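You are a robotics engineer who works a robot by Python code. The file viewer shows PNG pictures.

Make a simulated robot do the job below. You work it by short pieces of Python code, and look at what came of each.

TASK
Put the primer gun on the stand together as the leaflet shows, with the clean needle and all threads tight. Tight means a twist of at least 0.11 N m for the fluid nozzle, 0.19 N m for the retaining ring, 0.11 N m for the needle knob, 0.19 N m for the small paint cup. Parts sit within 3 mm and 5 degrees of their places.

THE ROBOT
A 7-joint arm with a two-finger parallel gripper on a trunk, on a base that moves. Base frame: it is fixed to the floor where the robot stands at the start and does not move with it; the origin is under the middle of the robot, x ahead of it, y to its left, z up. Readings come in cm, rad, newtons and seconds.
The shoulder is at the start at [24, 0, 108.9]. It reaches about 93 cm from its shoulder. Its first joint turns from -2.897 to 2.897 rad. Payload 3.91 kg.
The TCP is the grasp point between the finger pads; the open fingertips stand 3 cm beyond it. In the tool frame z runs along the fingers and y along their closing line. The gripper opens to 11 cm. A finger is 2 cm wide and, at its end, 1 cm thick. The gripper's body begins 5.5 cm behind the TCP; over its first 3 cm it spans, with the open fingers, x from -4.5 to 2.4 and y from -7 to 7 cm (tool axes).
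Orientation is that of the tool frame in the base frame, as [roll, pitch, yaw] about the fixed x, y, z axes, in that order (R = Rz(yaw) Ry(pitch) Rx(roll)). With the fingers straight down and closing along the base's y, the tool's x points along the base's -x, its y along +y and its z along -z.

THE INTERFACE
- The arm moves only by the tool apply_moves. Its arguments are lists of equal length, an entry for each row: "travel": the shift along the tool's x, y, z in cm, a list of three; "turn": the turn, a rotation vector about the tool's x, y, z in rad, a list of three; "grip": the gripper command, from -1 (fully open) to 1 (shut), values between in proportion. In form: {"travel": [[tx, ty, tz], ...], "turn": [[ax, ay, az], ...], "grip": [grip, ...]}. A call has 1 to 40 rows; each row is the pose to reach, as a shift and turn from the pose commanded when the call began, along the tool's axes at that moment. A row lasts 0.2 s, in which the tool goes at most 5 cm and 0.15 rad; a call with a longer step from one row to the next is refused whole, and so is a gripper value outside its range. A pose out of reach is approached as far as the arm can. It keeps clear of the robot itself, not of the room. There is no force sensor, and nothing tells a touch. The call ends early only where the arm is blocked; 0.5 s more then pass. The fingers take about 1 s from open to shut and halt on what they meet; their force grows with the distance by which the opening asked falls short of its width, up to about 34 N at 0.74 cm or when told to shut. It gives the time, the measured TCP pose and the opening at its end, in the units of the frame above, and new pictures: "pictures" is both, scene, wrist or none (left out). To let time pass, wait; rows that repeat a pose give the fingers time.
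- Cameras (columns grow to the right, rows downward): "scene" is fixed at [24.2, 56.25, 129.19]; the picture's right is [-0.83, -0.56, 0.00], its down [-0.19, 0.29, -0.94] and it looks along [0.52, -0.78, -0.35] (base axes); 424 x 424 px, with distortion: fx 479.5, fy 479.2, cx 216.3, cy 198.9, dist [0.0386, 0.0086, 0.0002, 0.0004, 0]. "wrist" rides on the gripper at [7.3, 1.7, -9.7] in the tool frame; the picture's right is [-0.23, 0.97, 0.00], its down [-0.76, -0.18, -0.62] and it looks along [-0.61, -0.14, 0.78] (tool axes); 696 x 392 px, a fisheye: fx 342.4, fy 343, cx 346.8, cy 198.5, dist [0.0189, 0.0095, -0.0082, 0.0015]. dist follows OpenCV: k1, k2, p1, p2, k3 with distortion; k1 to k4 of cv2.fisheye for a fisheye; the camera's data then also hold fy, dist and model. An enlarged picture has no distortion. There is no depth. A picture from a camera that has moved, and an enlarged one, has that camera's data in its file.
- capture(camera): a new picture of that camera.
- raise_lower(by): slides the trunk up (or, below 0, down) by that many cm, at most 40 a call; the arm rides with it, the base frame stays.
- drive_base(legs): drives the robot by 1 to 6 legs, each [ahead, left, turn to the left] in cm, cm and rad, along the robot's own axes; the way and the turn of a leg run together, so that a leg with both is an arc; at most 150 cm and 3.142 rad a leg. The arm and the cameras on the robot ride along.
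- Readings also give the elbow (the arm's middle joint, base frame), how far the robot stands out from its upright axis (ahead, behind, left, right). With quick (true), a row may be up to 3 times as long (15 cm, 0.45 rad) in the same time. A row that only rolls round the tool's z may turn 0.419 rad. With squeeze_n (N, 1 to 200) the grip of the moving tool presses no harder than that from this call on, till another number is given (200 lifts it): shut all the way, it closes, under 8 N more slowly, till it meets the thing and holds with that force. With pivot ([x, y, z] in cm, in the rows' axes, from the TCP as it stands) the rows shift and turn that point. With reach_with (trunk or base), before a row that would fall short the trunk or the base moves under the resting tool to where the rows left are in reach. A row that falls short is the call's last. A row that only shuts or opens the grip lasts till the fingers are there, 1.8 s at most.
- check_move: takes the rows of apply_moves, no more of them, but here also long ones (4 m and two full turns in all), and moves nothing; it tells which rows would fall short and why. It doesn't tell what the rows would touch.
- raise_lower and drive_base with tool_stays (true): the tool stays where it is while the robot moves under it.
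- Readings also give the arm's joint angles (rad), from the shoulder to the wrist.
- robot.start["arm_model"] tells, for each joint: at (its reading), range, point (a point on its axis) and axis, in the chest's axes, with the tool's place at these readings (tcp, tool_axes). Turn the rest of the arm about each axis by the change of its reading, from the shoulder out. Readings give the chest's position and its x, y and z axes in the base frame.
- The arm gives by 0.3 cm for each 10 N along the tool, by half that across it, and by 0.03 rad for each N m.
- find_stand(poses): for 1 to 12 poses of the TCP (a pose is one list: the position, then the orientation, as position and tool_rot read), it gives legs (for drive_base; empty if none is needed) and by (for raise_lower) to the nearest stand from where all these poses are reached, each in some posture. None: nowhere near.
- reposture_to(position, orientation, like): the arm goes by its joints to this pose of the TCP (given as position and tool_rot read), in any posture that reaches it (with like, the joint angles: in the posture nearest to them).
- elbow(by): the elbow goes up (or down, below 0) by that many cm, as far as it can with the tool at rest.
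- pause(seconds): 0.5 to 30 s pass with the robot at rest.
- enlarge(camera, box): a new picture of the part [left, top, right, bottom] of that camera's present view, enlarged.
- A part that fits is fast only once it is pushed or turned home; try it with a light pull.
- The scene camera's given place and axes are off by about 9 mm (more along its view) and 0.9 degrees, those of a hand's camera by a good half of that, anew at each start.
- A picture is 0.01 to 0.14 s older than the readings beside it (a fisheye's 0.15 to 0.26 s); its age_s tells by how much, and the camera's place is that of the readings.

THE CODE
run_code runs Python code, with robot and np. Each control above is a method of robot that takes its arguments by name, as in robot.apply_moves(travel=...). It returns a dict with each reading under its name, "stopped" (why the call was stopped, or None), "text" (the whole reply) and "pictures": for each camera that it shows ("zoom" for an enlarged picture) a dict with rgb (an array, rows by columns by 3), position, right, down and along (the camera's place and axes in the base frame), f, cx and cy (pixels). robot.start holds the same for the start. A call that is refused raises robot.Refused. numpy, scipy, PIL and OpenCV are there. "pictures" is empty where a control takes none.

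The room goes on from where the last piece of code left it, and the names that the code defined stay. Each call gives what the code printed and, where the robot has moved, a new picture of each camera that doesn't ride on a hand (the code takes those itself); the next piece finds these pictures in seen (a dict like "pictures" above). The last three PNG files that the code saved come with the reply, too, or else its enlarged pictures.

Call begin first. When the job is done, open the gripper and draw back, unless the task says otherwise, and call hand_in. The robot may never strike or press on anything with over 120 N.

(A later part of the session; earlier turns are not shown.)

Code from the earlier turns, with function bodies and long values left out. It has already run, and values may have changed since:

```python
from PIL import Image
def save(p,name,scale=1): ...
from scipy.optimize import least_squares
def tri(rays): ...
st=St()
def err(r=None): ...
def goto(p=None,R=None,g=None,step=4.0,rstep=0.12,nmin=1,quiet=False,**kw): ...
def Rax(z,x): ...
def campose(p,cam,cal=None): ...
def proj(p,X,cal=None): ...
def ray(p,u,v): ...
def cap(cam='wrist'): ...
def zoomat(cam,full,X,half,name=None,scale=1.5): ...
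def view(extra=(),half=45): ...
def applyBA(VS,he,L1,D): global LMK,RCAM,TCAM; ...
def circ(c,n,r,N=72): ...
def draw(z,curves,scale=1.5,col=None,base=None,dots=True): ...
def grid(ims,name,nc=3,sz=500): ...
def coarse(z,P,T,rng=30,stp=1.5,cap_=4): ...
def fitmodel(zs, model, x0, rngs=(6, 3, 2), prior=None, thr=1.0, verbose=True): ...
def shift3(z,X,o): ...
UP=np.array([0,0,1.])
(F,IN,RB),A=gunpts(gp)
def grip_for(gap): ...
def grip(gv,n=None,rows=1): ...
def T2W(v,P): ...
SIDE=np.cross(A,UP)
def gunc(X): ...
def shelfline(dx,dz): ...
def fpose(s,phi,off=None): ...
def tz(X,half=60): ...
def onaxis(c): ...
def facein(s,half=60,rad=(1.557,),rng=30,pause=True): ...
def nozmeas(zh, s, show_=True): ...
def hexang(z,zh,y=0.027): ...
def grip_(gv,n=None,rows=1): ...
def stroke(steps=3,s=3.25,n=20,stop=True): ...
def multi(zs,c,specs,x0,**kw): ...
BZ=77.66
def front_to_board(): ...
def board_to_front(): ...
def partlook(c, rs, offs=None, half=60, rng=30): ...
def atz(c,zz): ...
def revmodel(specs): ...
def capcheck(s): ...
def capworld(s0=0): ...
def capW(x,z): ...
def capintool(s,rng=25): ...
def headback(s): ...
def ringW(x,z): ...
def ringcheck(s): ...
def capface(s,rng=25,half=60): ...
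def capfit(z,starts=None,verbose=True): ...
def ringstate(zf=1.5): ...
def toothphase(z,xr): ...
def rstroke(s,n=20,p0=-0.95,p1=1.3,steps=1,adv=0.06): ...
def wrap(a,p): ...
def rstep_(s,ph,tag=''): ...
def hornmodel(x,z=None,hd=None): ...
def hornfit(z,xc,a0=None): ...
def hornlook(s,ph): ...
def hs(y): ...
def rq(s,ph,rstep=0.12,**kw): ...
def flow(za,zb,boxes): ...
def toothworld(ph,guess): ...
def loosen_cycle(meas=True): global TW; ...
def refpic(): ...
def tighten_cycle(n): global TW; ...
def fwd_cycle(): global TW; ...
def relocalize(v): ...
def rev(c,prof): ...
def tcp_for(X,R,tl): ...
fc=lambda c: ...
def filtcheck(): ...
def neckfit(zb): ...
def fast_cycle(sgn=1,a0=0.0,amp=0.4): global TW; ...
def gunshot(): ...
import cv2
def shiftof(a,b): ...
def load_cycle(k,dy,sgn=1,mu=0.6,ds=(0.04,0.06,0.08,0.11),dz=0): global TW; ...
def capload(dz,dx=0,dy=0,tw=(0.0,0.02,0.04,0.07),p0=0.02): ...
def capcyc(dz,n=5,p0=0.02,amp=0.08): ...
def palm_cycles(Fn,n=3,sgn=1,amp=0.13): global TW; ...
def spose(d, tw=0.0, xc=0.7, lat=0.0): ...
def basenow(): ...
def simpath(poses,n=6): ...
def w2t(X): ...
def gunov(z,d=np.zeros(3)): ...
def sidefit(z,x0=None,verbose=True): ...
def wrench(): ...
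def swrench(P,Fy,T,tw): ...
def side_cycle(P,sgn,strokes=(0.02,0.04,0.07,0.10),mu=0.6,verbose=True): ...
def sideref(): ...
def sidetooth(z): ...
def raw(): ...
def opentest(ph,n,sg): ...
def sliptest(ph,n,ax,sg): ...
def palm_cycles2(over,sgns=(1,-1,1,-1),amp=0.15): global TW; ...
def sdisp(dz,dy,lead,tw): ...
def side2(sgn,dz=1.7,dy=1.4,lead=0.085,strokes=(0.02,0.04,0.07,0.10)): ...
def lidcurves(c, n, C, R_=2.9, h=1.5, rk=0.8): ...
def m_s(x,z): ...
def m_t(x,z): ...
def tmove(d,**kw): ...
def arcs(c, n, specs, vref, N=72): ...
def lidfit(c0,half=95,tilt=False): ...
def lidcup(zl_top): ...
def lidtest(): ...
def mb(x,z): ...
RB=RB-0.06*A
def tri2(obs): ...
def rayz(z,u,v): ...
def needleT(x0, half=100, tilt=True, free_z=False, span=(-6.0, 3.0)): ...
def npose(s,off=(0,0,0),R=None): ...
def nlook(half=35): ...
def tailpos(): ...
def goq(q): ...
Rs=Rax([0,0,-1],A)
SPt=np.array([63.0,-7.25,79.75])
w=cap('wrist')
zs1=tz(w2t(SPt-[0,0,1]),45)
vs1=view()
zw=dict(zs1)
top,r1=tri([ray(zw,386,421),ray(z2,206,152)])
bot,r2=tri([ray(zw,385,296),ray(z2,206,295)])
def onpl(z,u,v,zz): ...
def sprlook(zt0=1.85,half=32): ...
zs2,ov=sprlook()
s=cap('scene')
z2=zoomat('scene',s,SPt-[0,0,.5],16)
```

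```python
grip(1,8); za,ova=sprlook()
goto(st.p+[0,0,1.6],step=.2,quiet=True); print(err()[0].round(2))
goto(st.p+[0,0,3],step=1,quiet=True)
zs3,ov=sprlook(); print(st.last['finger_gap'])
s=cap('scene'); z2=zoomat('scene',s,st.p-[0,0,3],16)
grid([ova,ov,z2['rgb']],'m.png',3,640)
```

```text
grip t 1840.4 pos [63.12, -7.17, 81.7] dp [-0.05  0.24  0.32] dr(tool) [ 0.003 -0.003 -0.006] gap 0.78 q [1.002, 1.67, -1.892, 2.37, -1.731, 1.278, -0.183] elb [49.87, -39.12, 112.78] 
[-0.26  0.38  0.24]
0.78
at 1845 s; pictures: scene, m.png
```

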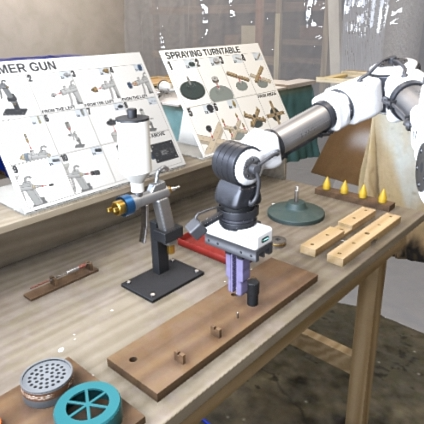

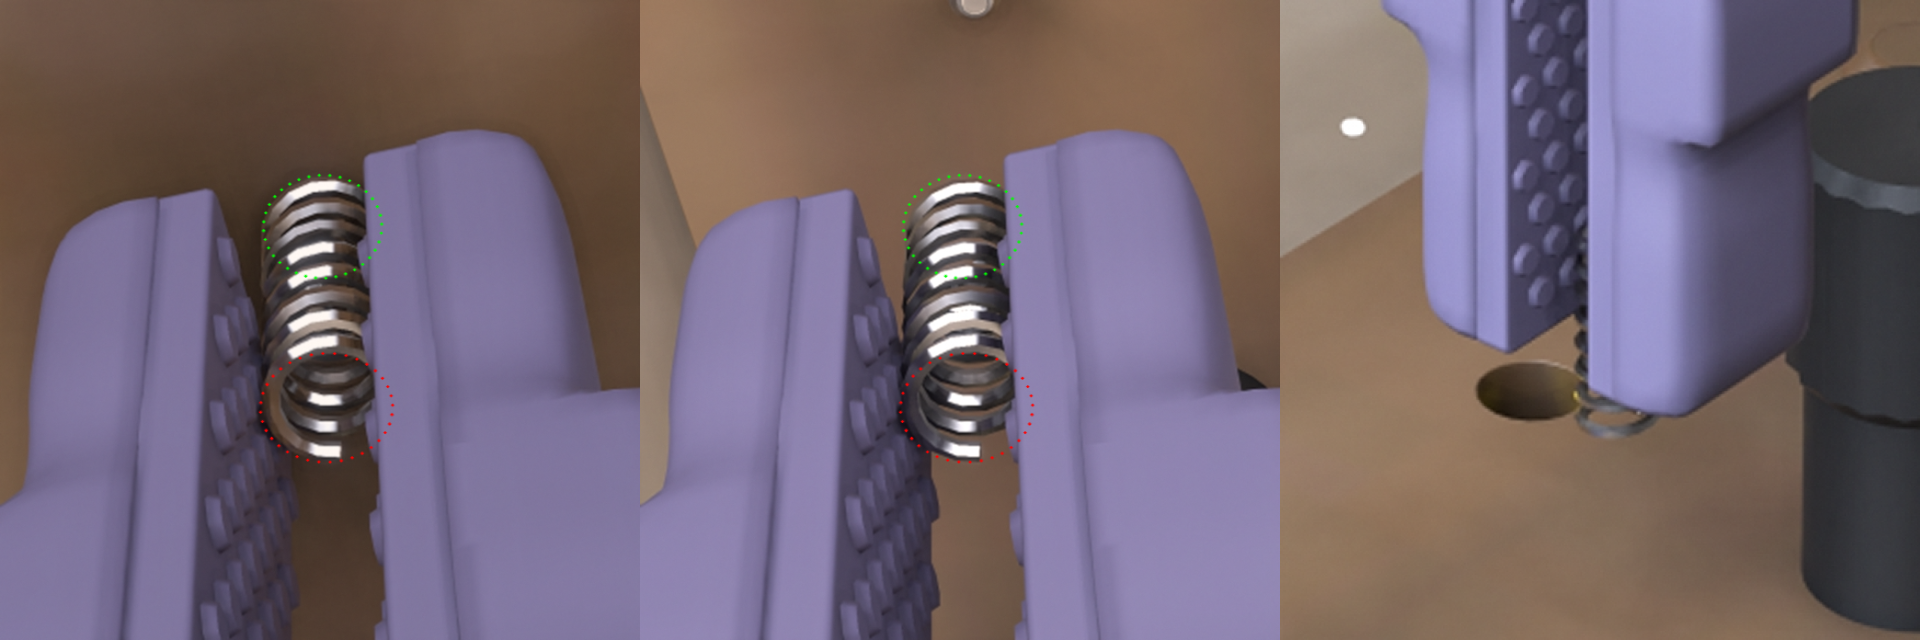

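```python
RR=Rax(A,UP); TAIL=RB-2.72*A
Rh=Rax(A*np.sin(.8)-UP*np.cos(.8),UP)
path=[([64,-10,97],Rs),([70,-22,101],Rh),(TAIL-9*A+[-3,0,1],RR),(TAIL-5.4*A,RR)]
simpath(path)
for p,R in path[:-1]: goto(p,R,quiet=True)
goto(*path[-1],step=1.5)
robot.pause(seconds=.6); w=cap('wrist'); save(w,'w.png')
z=tz([0,0,5.5],45); s=cap('scene'); z2=zoomat('scene',s,TAIL-1*A,18)
grid([z['rgb'],z2['rgb']],'m.png',2,696)
```

```text
[ 64 -10  97] [ 1.14  1.84 -1.46  2.35 -1.3   1.46 -0.35] e 0.000 elbow [ 44. -40. 121.] wrist [ 64. -10. 117.]
[ 70 -22 101] [ 1.44  1.38 -1.31  1.91 -0.96  1.49 -1.04] e 0.000 elbow [ 34. -44. 105.] wrist [ 68. -37. 115.]
[ 79.2 -26.   97. ] [ 1.2   1.03 -1.21  1.31 -0.62  1.6  -1.41] e 0.000 elbow [ 42. -38.  93.] wrist [ 77. -46.  97.]
[ 82.7 -22.5  96. ] [ 1.1   1.03 -1.21  1.27 -0.63  1.53 -1.43] e 0.000 elbow [ 45. -37.  93.] wrist [ 80. -43.  96.]
 t 1850.4 pos [82.56, -22.18, 96.08] dp [-0.14  0.3   0.07] dr(tool) [-0.001 -0.     0.006] gap 0.77 q [1.122, 1.028, -1.223, 1.293, -0.628, 1.522, -1.426] elb [44.08, -36.75, 92.88]
at 1851 s; pictures: scene, w.png, m.png
```

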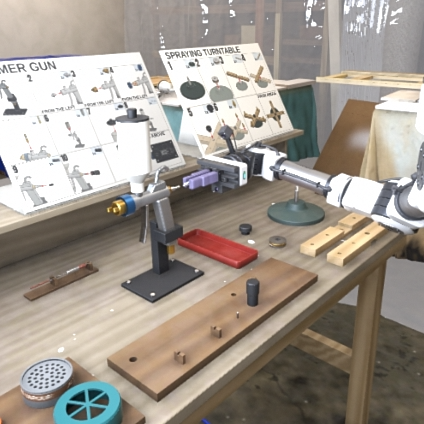

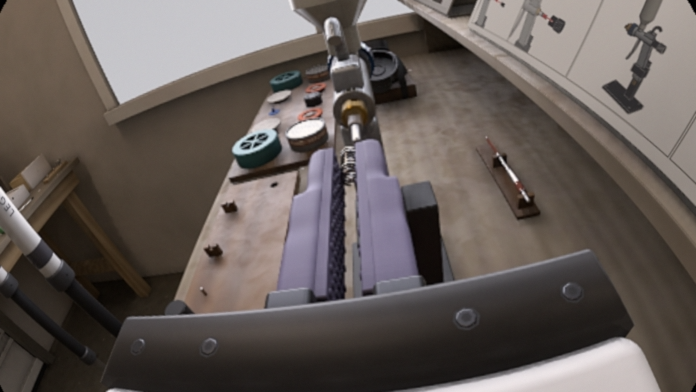

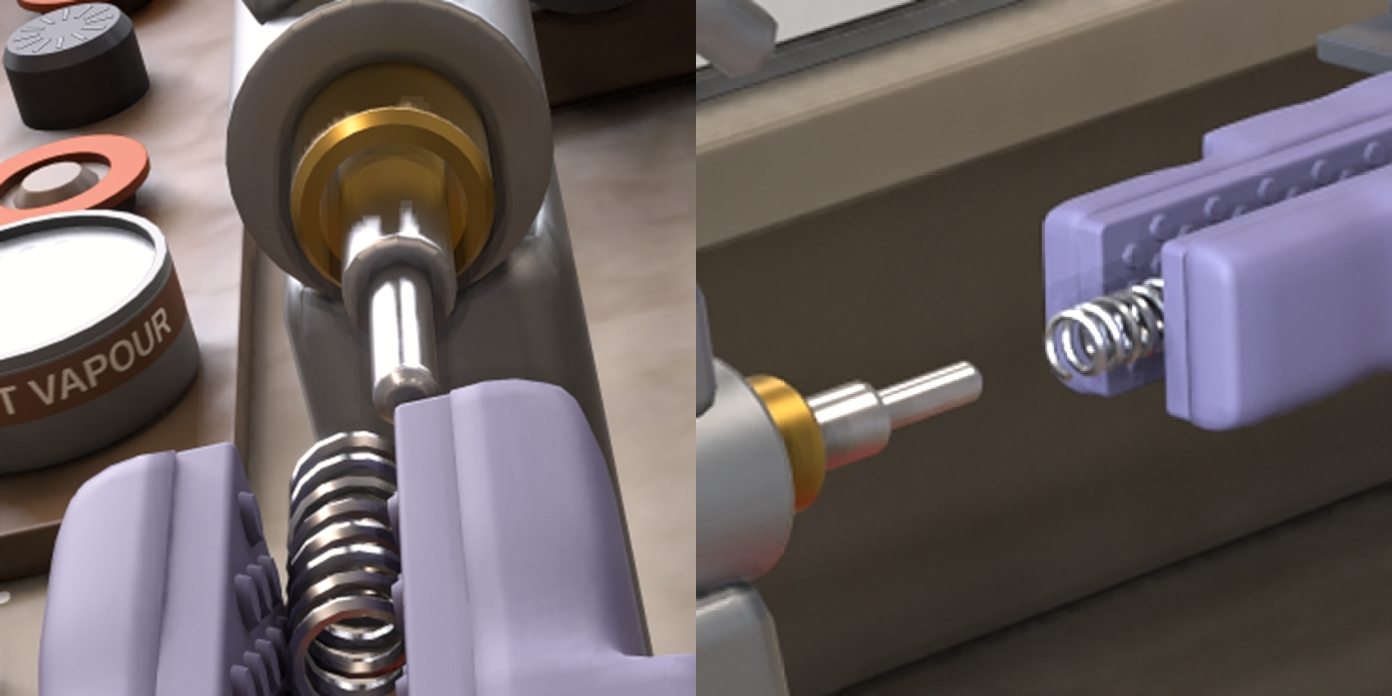

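```python
SPF=np.array([0.03,0.025,3.88])
def rearT(z,t0):
    # gun rear + needle in the tool frame; x: tail end centre (3), needle offset from the bush axis (2)
    n=st.R.T@A
    def m(x,z):
        t=x[:3]; b=t+2.72*n+np.array([x[3],x[4],0])
        P1,T1=arcs(b,n,[(0.07,.745,-.2,1),(0.984,1.24,-.3,1)],TCAM,48)
        P2,T2=arcs(t,n,[(1.55,.35,-.1,1),(0.06,.2,.1,1)],TCAM,36)
        e=np.cross(n,TCAM-t); e/=np.linalg.norm(e)
        L=np.array([t+n*a+sg*.2*e for a in np.arange(.2,1.1,.08) for sg in (1,-1)])
        return np.vstack([P1,P2,L]),np.vstack([T1,T2,np.tile(n,(len(L),1))])
    x0=np.r_[t0,0,0.]; o,sc=coarse(z,*m(x0,z),rng=60,cap_=3); x0[:3]=shift3(z,x0[:3],o)
    x=fitmodel([z],m,x0,rngs=(12,8,5,3),thr=.3,prior=lambda x:x[3:]*20)
    return x,draw(z,[m(x,z)[0],circ(SPF,[0,0,1],.38,36)],1)
xr_,ov=rearT(z,w2t(TAIL))
# scene: relative offset of spring front from the tail end
uv_t=np.array([276,381])/1.6415; uv_s=np.array([379,345])/1.6415
def solve_rel(uv_t,uv_s,tail_tool):
    o,d=ray(z2,*uv_t); T_=o+d*((TAIL-o)@d)
    dir_w=(tail_tool-TCAM)/np.linalg.norm(tail_tool-TCAM)
    def f(D):  # D = tail - spring front, tool axes
        r1=(proj(z2,(T_-st.R@D)[None])[0]-uv_s)/1.0
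        v=SPF+D-TCAM; r2=np.cross(v,dir_w)/0.01
        return np.r_[r1,r2]
    s=least_squares(f,tail_tool-SPF); print('tail - spring front (tool)',s.x.round(3),'res',s.fun.round(1),'wrist only',(tail_tool-SPF).round(3)); return s.x
D=solve_rel(uv_t,uv_s,xr_[:3])
Image.fromarray(ov).save('m.png')
```

```text
fit [-0.107  0.315  5.188  0.004  0.038] n 94 inl 0.59 med 0.85
tail - spring front (tool) [-0.122  0.29   1.273] res [ 0.5  0.4 -0.2  0.3 -0.1] wrist only [-0.137  0.29   1.308]
at 1851 s; pictures: m.png
```

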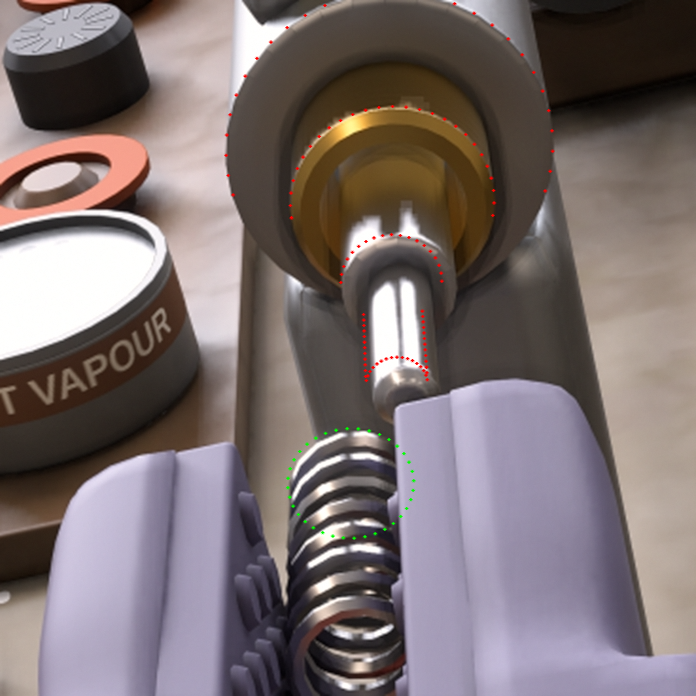

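```python
tmove([-0.15,0.36,0.6],step=.3)
def two(half_w=24,half_s=12):
    global z,z2
    robot.pause(seconds=.6); z=tz([0,0,5.4],half_w*1.5); s=cap('scene'); z2=zoomat('scene',s,TAIL,half_s)
    return z,z2
two(); 
grid([draw(z,[circ(SPF,[0,0,1],.38,36)],1),z2['rgb']],'m.png',2,900); print(err()[0].round(2))
```

```text
[-0.18  0.31  0.13]
at 1853 s; pictures: scene, m.png
```

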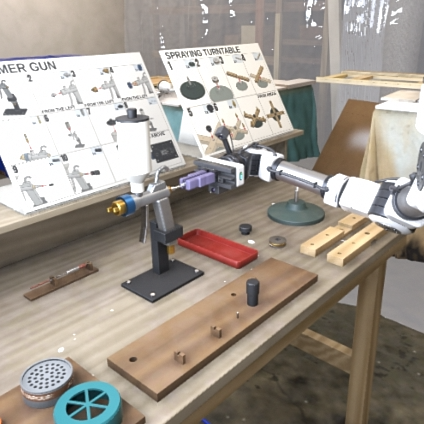

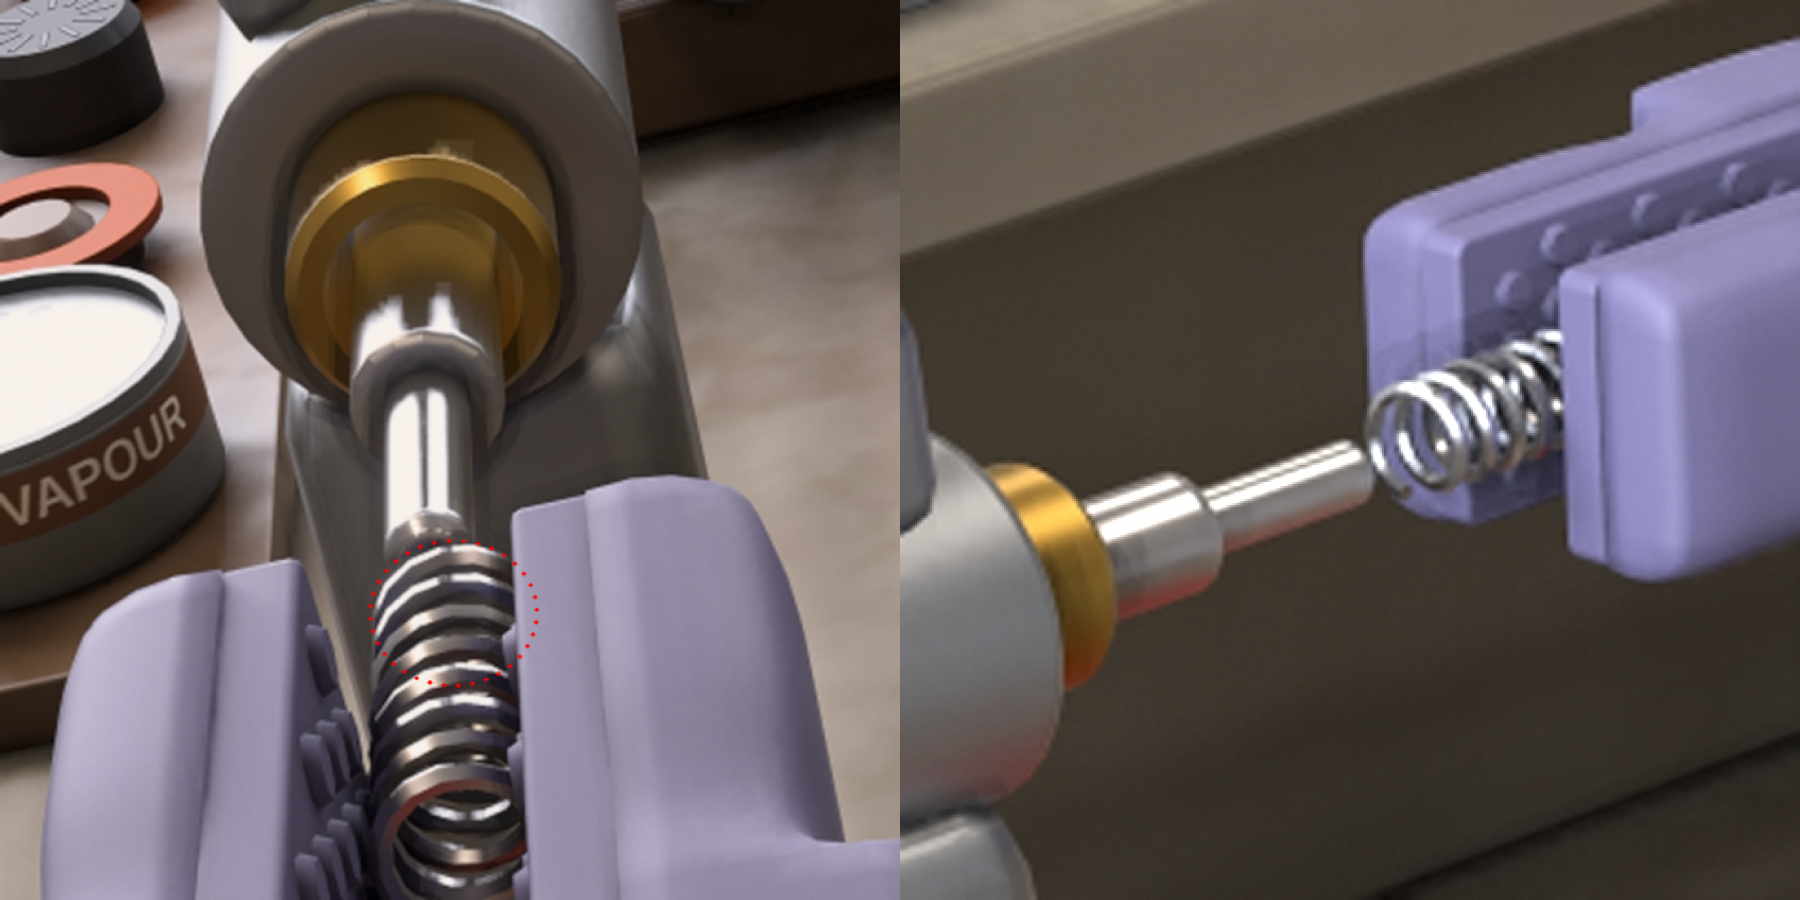

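```python
def rel2(uw_t,us_t,us_s,sc=900):
    o,d=ray(z,*(np.array(uw_t)*696/sc)); tail_tool=o+d*15
    return solve_rel(np.array(us_t)*424/sc,np.array(us_s)*424/sc,tail_tool)
D=rel2((432,553),(458,471),(513,440))
for k,v in (('x',[.1,0,0]),('y',[0,.1,0]),('z',[0,0,.1])):
    print(k,'scene px',((proj(z2,np.array([TAIL+st.R@v]))-proj(z2,TAIL[None]))*900/424).round(1),'wrist px',((proj(z,np.array([SPF+v]))-proj(z,SPF[None]))*900/696).round(1))
```

```text
tail - spring front (tool) [-0.015 -0.103  0.612] res [ 0.8  0.6 -0.5  0.6 -0.2] wrist only [ 0.472  0.012 -0.261]
x scene px [[ -0.6 -14.7]] wrist px [[ -5.  -18.6]]
y scene px [[-10.9  -3.3]] wrist px [[21.3 -4.5]]
z scene px [[-11.2   4. ]] wrist px [[ -0.2 -11.1]]
at 1853 s; pictures: none, as the robot has not moved
```

```python
def tmatch(ref,cur,box,rng=70):
    x0,y0,x1,y1=box; T=ref[y0:y1,x0:x1].astype(np.float32); C=np.pad(cur,((rng,rng),(rng,rng),(0,0)),mode='edge')[y0:y1+2*rng,x0:x1+2*rng].astype(np.float32)
    M=cv2.matchTemplate(C,T,cv2.TM_CCOEFF_NORMED); j,i=np.unravel_index(M.argmax(),M.shape); d=[0,0]
    if 0<i<2*rng and 0<j<2*rng:
        d=[(M[j,i-1]-M[j,i+1])/(2*(M[j,i-1]-2*M[j,i]+M[j,i+1])),(M[j-1,i]-M[j+1,i])/(2*(M[j-1,i]-2*M[j,i]+M[j+1,i]))]
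    return np.array([i-rng+d[0],j-rng+d[1]]),M.max()
REF=(z,z2,D.copy())
def track():
    two(); zr,z2r,D0=REF
    a,qa_=tmatch(zr['rgb'],z['rgb'],(225,110,440,290)); b,qb_=tmatch(z2r['rgb'],z2['rgb'],(305,110,400,280),60)
    Bt=SPF+D0+np.array([0.3,0,2.7]); Fw=TAIL-1.6*A-0.5*SIDE
    def f(m): return np.r_[(proj(z,(Bt-m)[None])[0]-proj(zr,Bt[None])[0]-a)/1.0,(proj(z2,(Fw+st.R@m)[None])[0]-proj(z2r,Fw[None])[0]-b)/0.6]
    s=least_squares(f,np.zeros(3)); Dn=D0-s.x
    print('D',Dn.round(3),'res',s.fun.round(1),'q %.2f %.2f'%(qa_,qb_),'err',(err()[0]@st.R).round(2)); return Dn
tmove([D[0],D[1],0.25],step=.15); Dn=track()
for i in range(5):
    if np.hypot(*Dn[:2])<0.04: break
    tmove([0.8*Dn[0],0.8*Dn[1],0.5*(Dn[2]-0.2)],step=.15); Dn=track()
grid([draw(z,[circ(SPF,[0,0,1],.38,36)],1),z2['rgb']],'m.png',2,900)
```

```text
D [ 0.08  -0.021  0.36 ] res [-0.1  0.2  0.2  0.2] q 0.98 0.99 err [ 0.06 -0.15  0.23]
D [0.082 0.044 0.287] res [-0.1  0.1  0.1  0.1] q 0.98 1.00 err [ 0.04 -0.32  0.3 ]
D [-0.056  0.012  0.255] res [-0.1  0.2  0.2  0.2] q 0.97 0.99 err [ 0.09 -0.27  0.39]
D [-0.056 -0.068  0.194] res [-0.   0.1  0.1  0.1] q 0.97 0.99 err [ 0.16 -0.23  0.34]
D [0.049 0.    0.257] res [-0.3  0.5  0.5  0.5] q 0.97 1.00 err [ 0.04 -0.31  0.21]
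D [-0.015  0.026  0.207] res [-0.1  0.2  0.2  0.2] q 0.97 0.99 err [ 0.17 -0.29  0.3 ]
at 1860 s; pictures: scene, m.png
```

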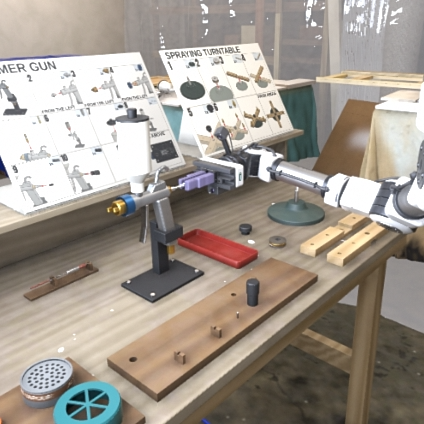

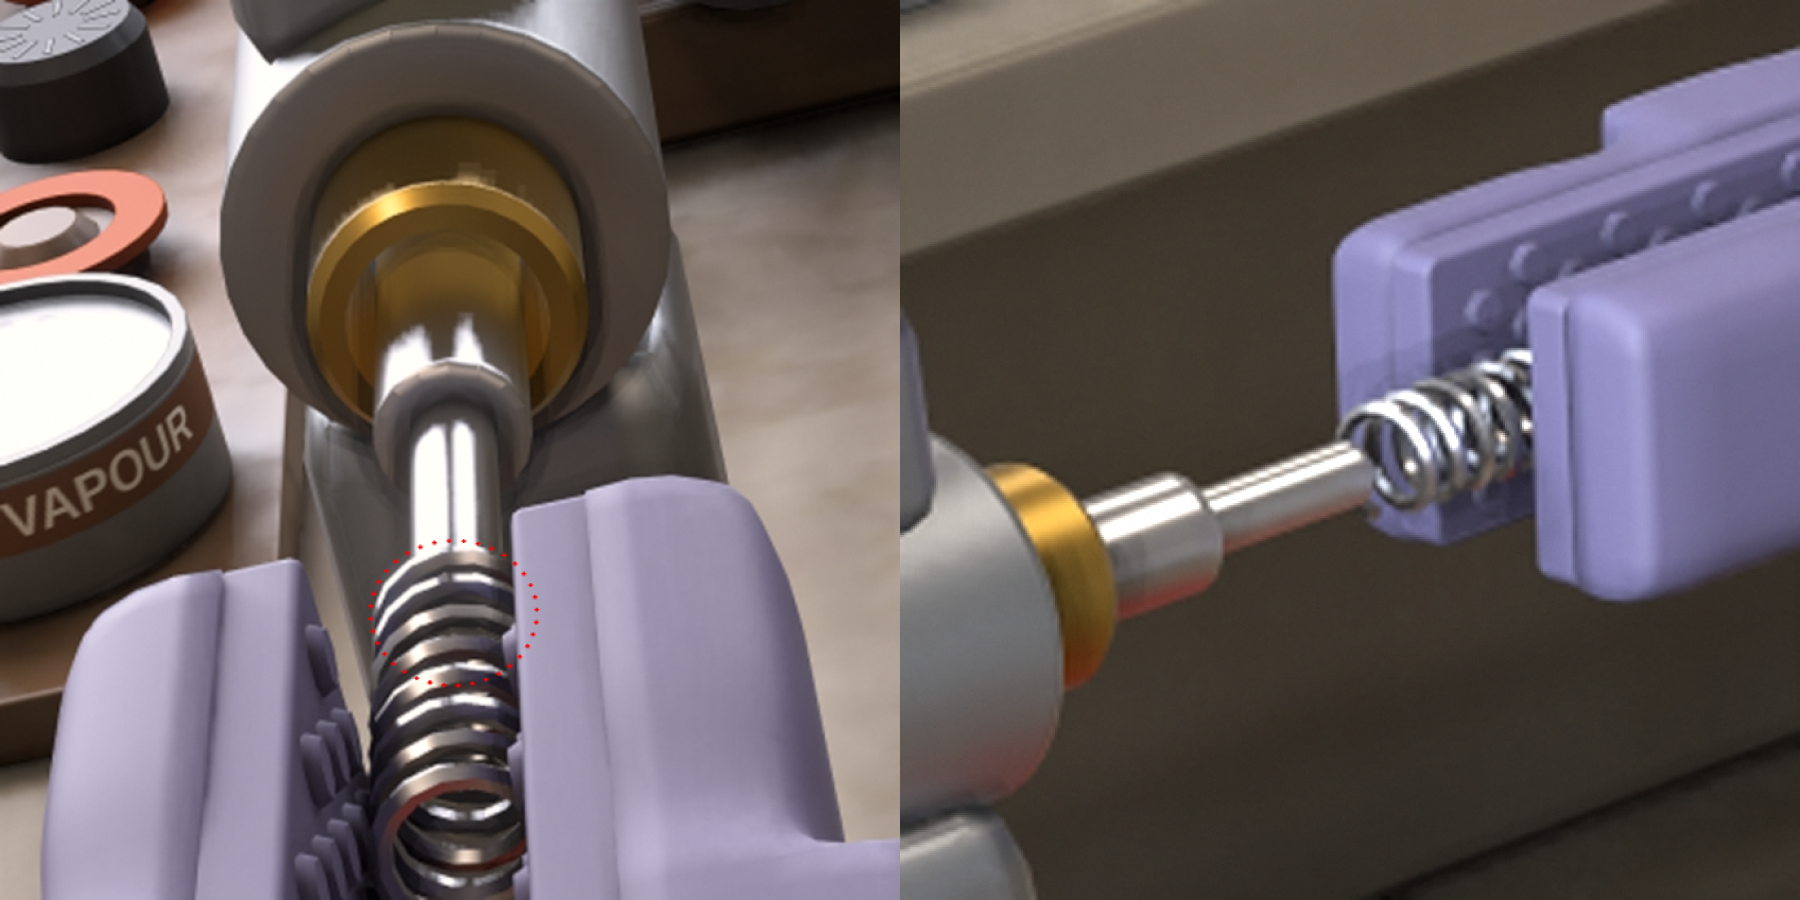

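```python
tmove([0,0,0.45],step=.15); Dn=track()
grid([draw(z,[circ(SPF,[0,0,1],.38,36)],1),z2['rgb']],'m.png',2,900)
```

```text
D [-0.014  0.007 -0.244] res [-0.5  0.8  0.9  0.7] q 0.92 0.99 err [ 0.04 -0.19  0.2 ]
at 1861 s; pictures: scene, m.png
```

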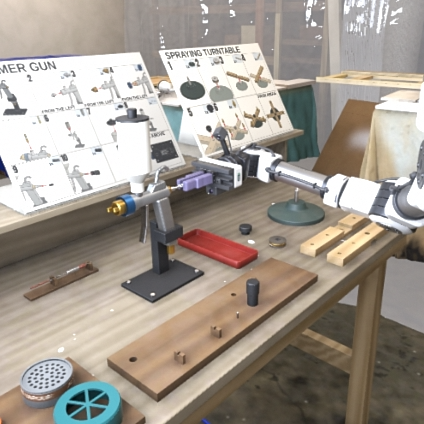

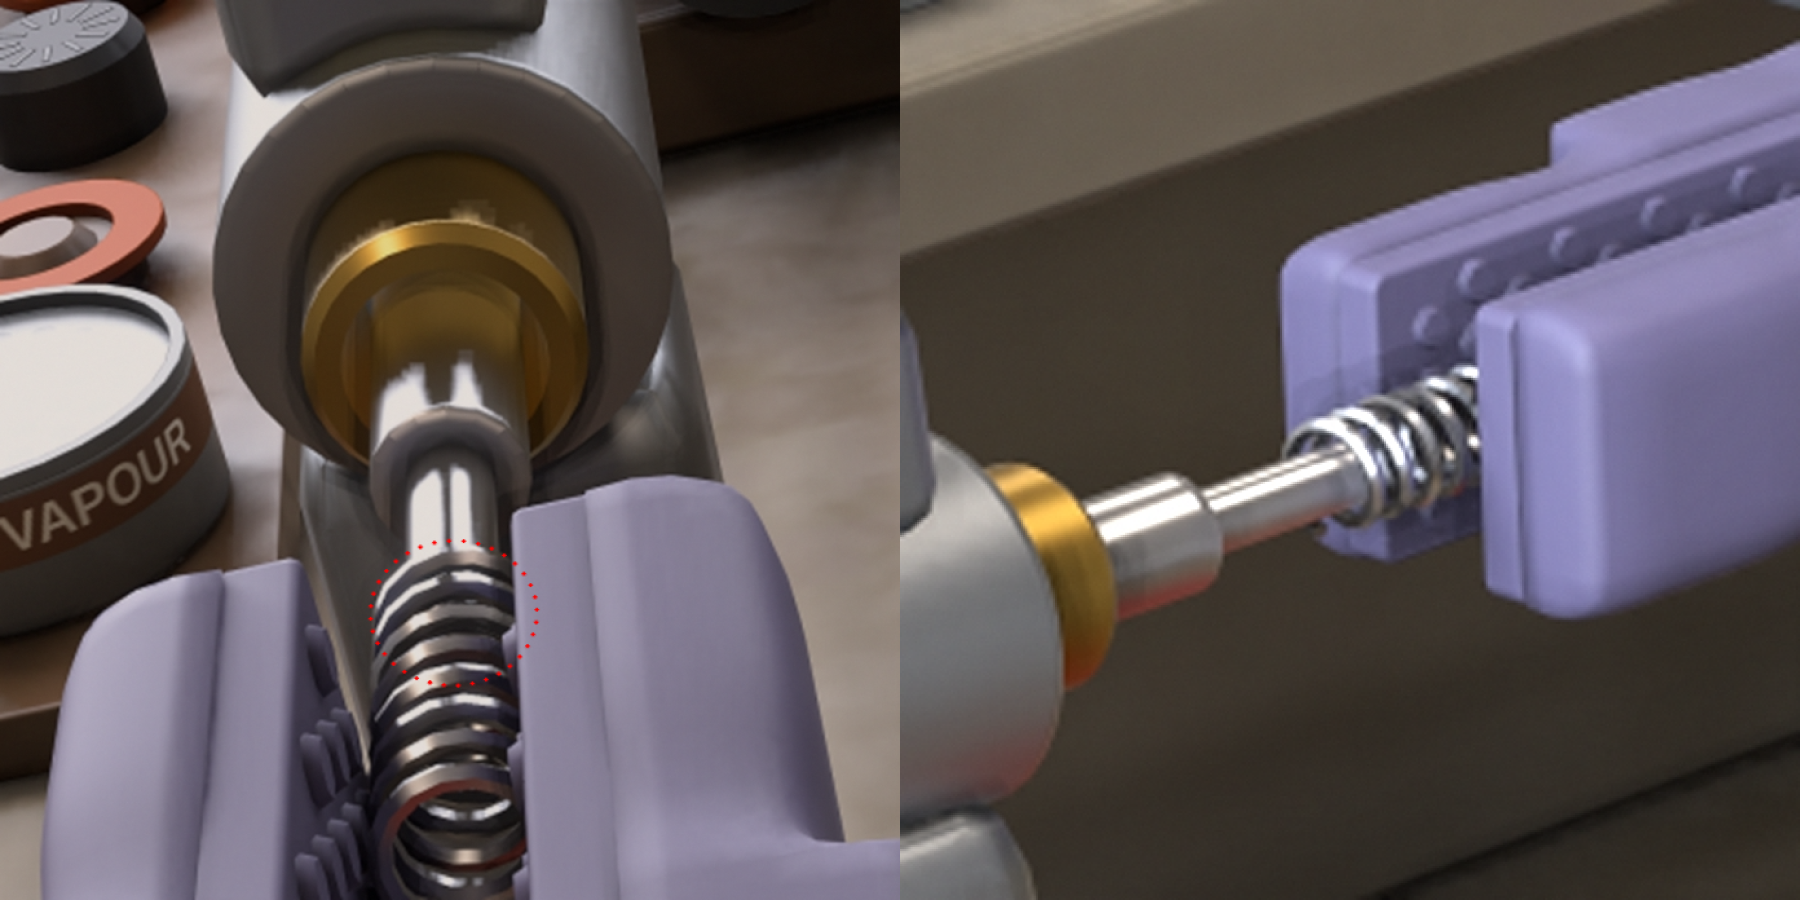

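```python
for d in (0.6,0.55,0.3):
    tmove([0,0,d],step=.2); print((err()[0]@st.R).round(2),(err()[1]*1000).round())
two()
grid([draw(z,[circ(SPF,[0,0,1],.38,36)],1),z2['rgb']],'m.png',2,900)
```

```text
[-0.02 -0.23  0.31] [-3. -0.  7.]
[ 0.08 -0.17  0.23] [-3. -0.  6.]
[ 0.09 -0.16 -0.02] [-4.  0.  6.]
at 1865 s; pictures: scene, m.png
```

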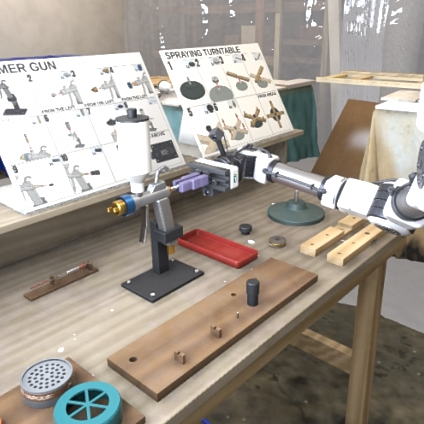

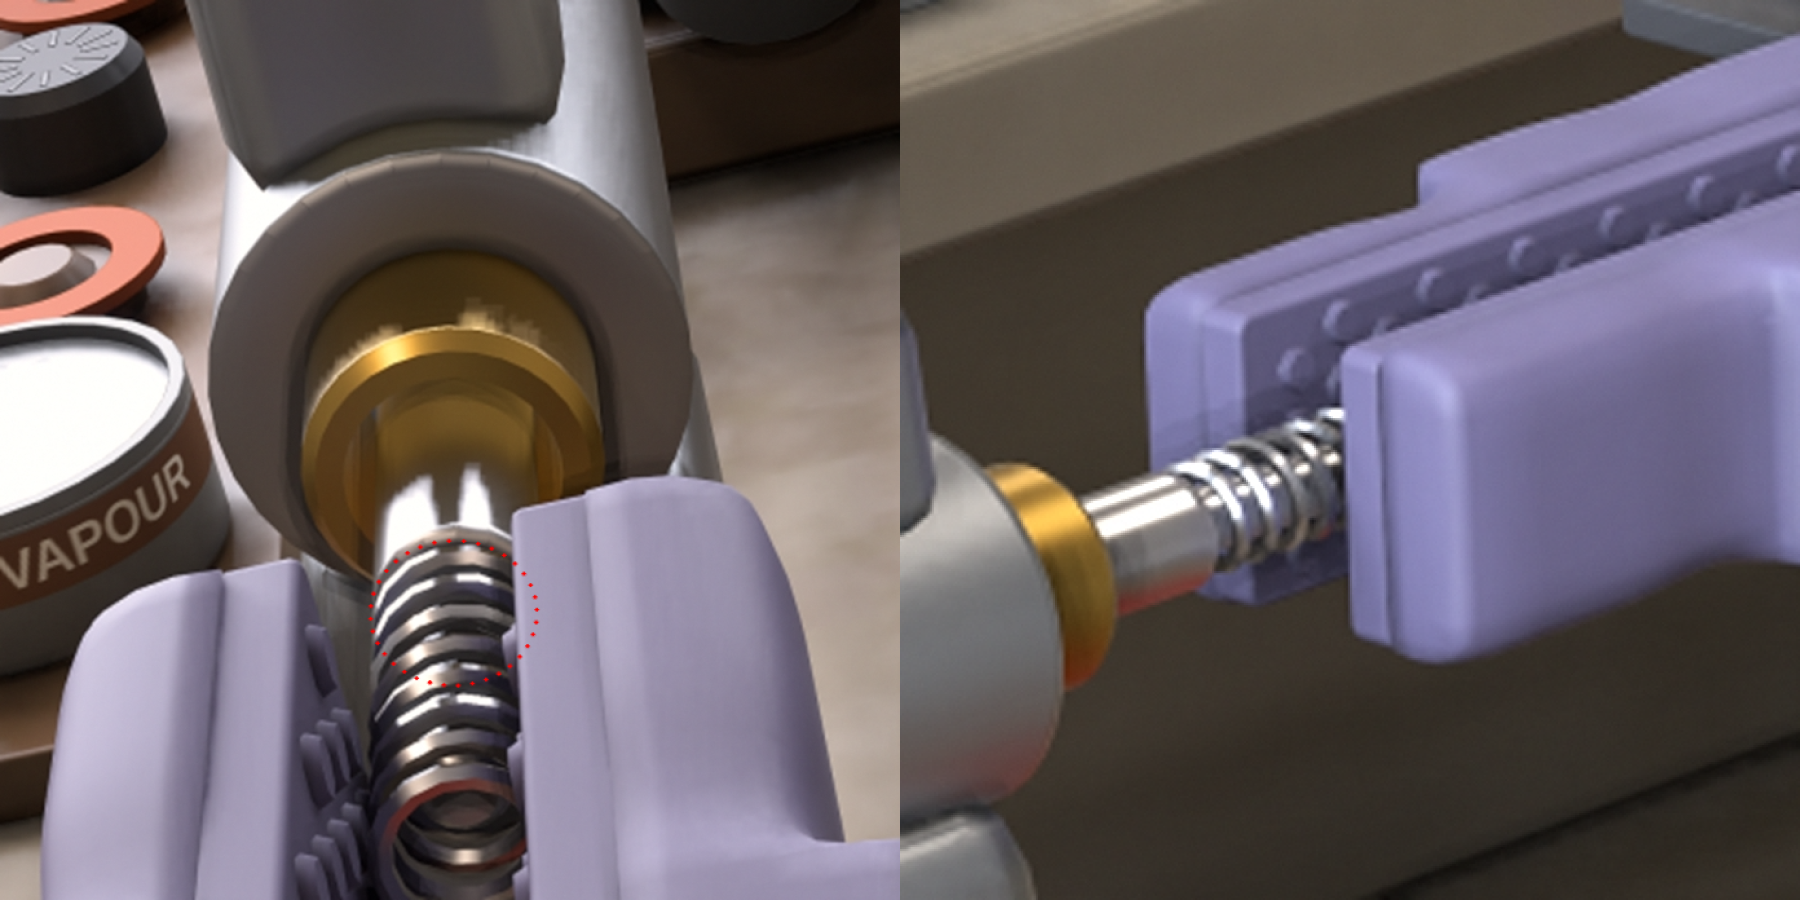

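```python
grip_(1,22)
tmove([0,0,0.55],step=.15); print((err()[0]@st.R).round(2),st.last['finger_gap'])
tmove([0,0,-0.6],step=.2); print((err()[0]@st.R).round(2))
grip_(grip_for(2.2))
tmove([0,0,-2.5],step=.5)
two(half_s=14)
grid([z['rgb'],z2['rgb']],'m.png',2,900)
```

```text
[ 0.1  -0.22 -0.45] 0.71
[ 0.12 -0.33  0.16]
at 1870 s; pictures: scene, m.png
```

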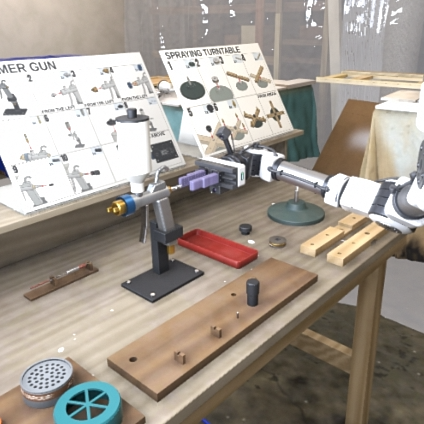

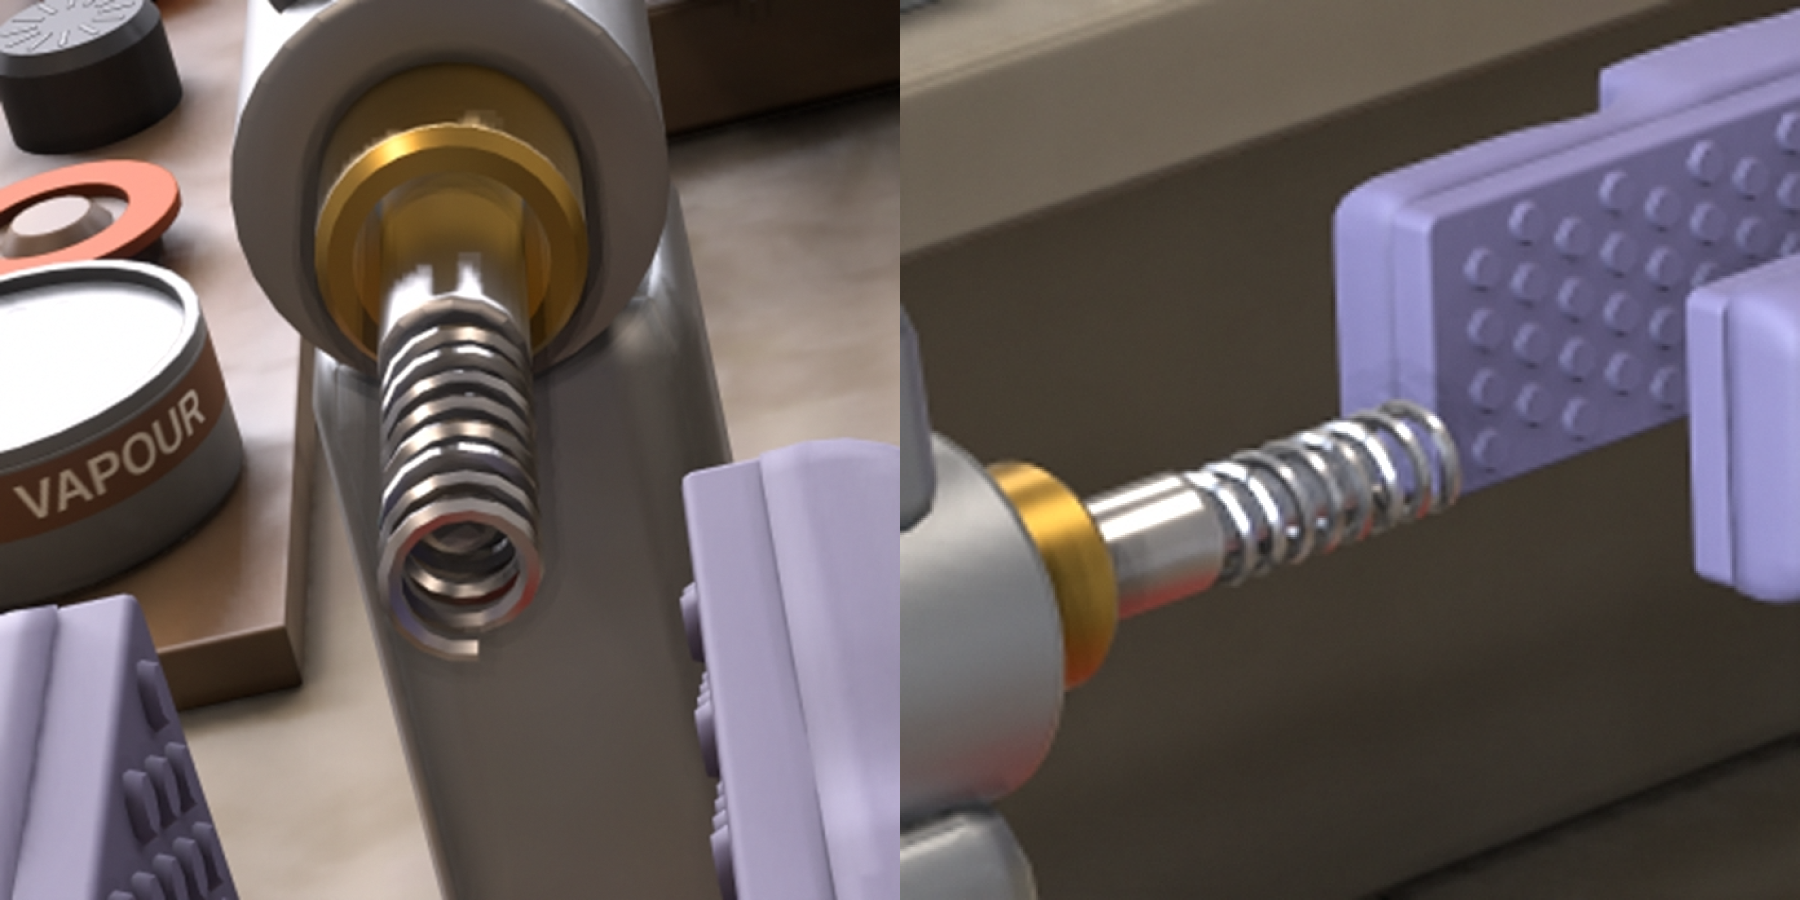

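```python
print(st.last['joints allow a turn about the tool\'s z of'] if 'joints allow a turn about the tool\'s z of' in st.last else st.last.keys())
goto(TAIL-9*A+[-3,0,1],RR,quiet=True)
goto([70,-22,101],Rh,g=grip_for(3.8),quiet=True)
KN=np.array([63.075,-12.681,82.44])
goto(KN+[0,0,11],Rs,quiet=True)
goto(KN+[0.15,-0.2,4.5],Rs)
robot.pause(seconds=.5); w=cap('wrist'); zk1=tz(w2t(KN-[0,0,2]),60)
s=cap('scene'); z2=zoomat('scene',s,KN-[0,0,2.2],20)
grid([zk1['rgb'],z2['rgb']],'m.png',2,900)
```

```text
[5.236, -1.745]
 t 1875.8 pos [62.89, -12.64, 87.15] dp [-0.34  0.24  0.21] dr(tool) [0.005 0.002 0.001] gap 3.8 q [1.206, 1.714, -1.73, 2.395, -1.583, 1.36, -0.375] elb [43.08, -41.92, 115.03]
at 1876 s; pictures: scene, m.png
```

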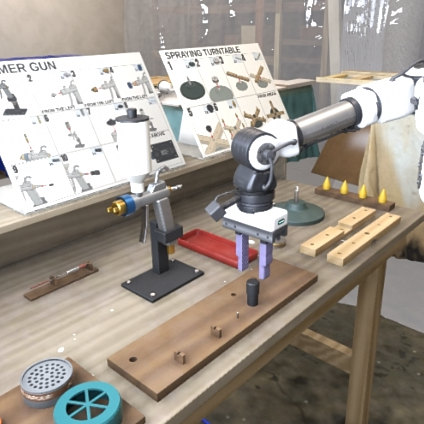

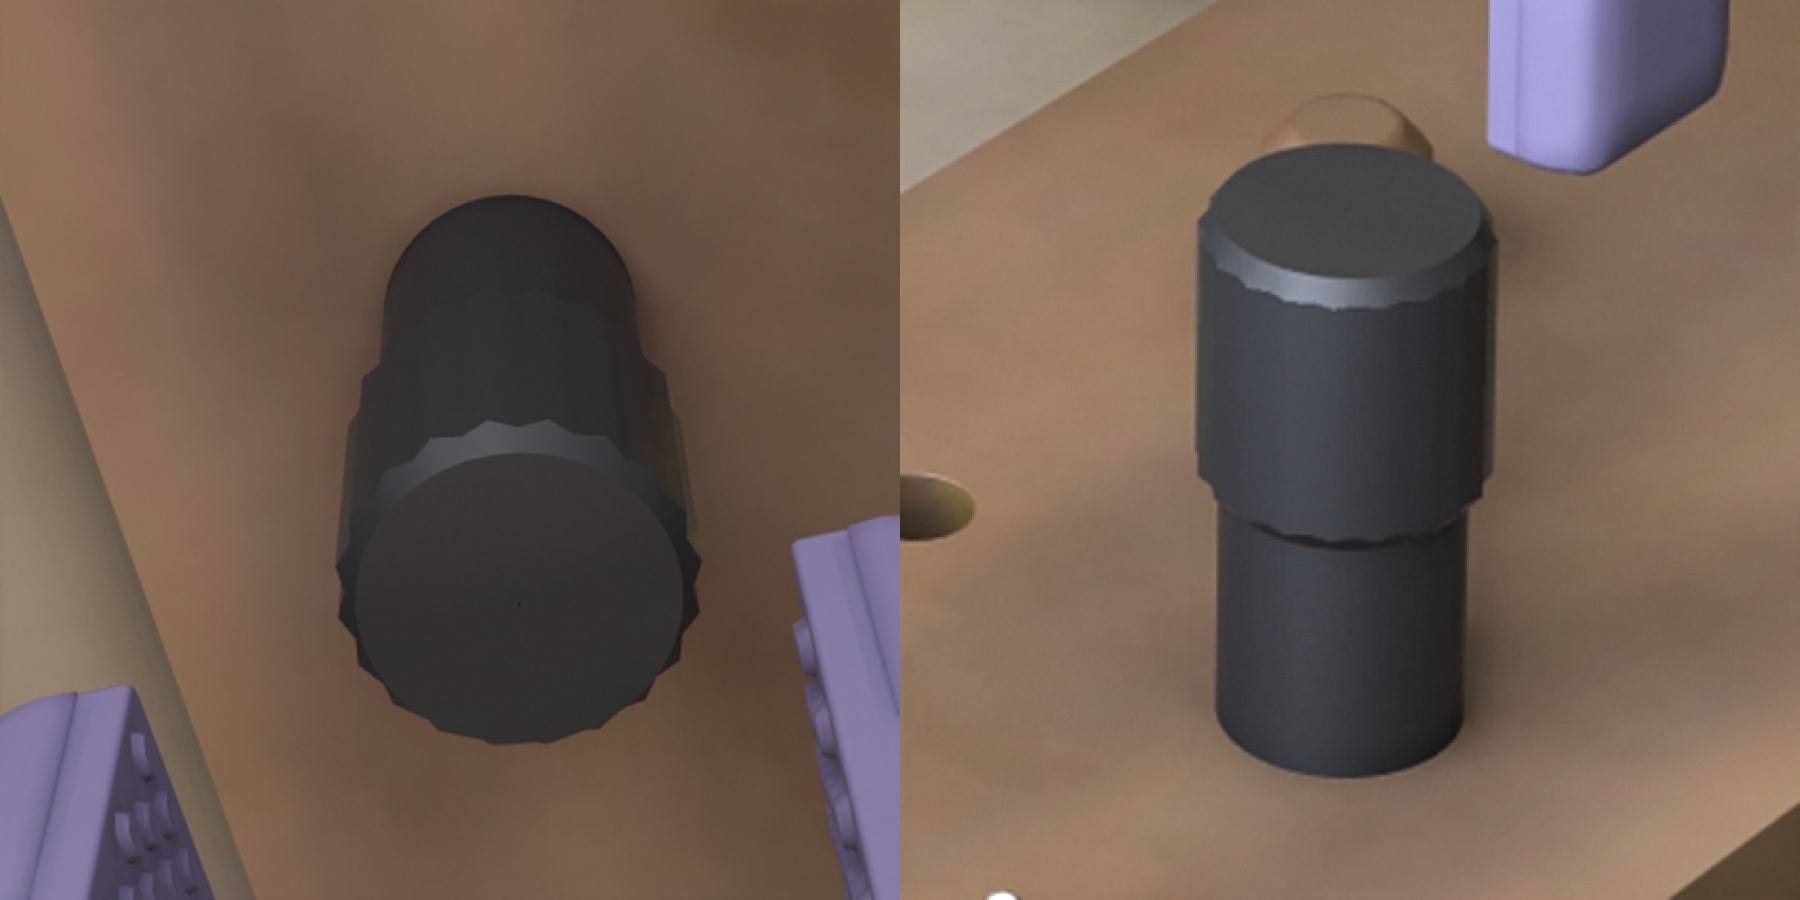

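```python
Cs=campose(z2,'scene')[0]
def mk_s(x,z):
    c=np.array([x[0],x[1],x[2]]); return arcs(c,UP,[(0,x[3],-1,1),(BZ-x[2],x[4],0.05,1)],Cs-c)
xk=fitmodel([z2],mk_s,[63.075,-12.681,82.44,1.1,1.04],rngs=(10,6,3),thr=.3)
KL=xk[2]-BZ; print('len',KL)
def knobfit(zt0,half=60,tilt=False,bottom=True,verbose=True):
    robot.pause(seconds=.5); z=tz([0,0,zt0+2],half)
    def m(x,z):
        n=np.array([x[3],x[4],1.]); sp=[(0,xk[3],-1,1)]
        if bottom: sp.append((KL,xk[4],0.15,1))
        return arcs(x[:3],n,sp,TCAM)
    x0=np.array([0,0,zt0,0,0.]); o,sc=coarse(z,*m(x0,z),rng=45,cap_=1.5); x0[:3]=shift3(z,x0[:3],o)
    x=fitmodel([z],m,x0,rngs=(10,6,4,3),thr=.2,prior=lambda x:x[3:]*(30 if tilt else 3000),verbose=verbose)
    z['ov']=draw(z,[m(x,z)[0]],1); return x,z
x,za=knobfit(4.7)
tmove(x[:3]-[0.03,0.025,0.75],step=.8)
x,zb_=knobfit(0.75,70)
grid([draw(z2,[mk_s(xk,z2)[0]],1.5),za['ov'],zb_['ov']],'m.png',3,636)
```

```text
fit [ 63.061 -12.685  82.447   1.091   1.041] n 105 inl 0.97 med 0.06
len 4.786544421296213
fit [-0.027  0.221  4.767 -0.002  0.004] n 106 inl 0.91 med 0.15
fit [-0.008 -0.178  0.597 -0.001  0.004] n 107 inl 0.94 med 0.17
at 1879 s; pictures: scene, m.png
```

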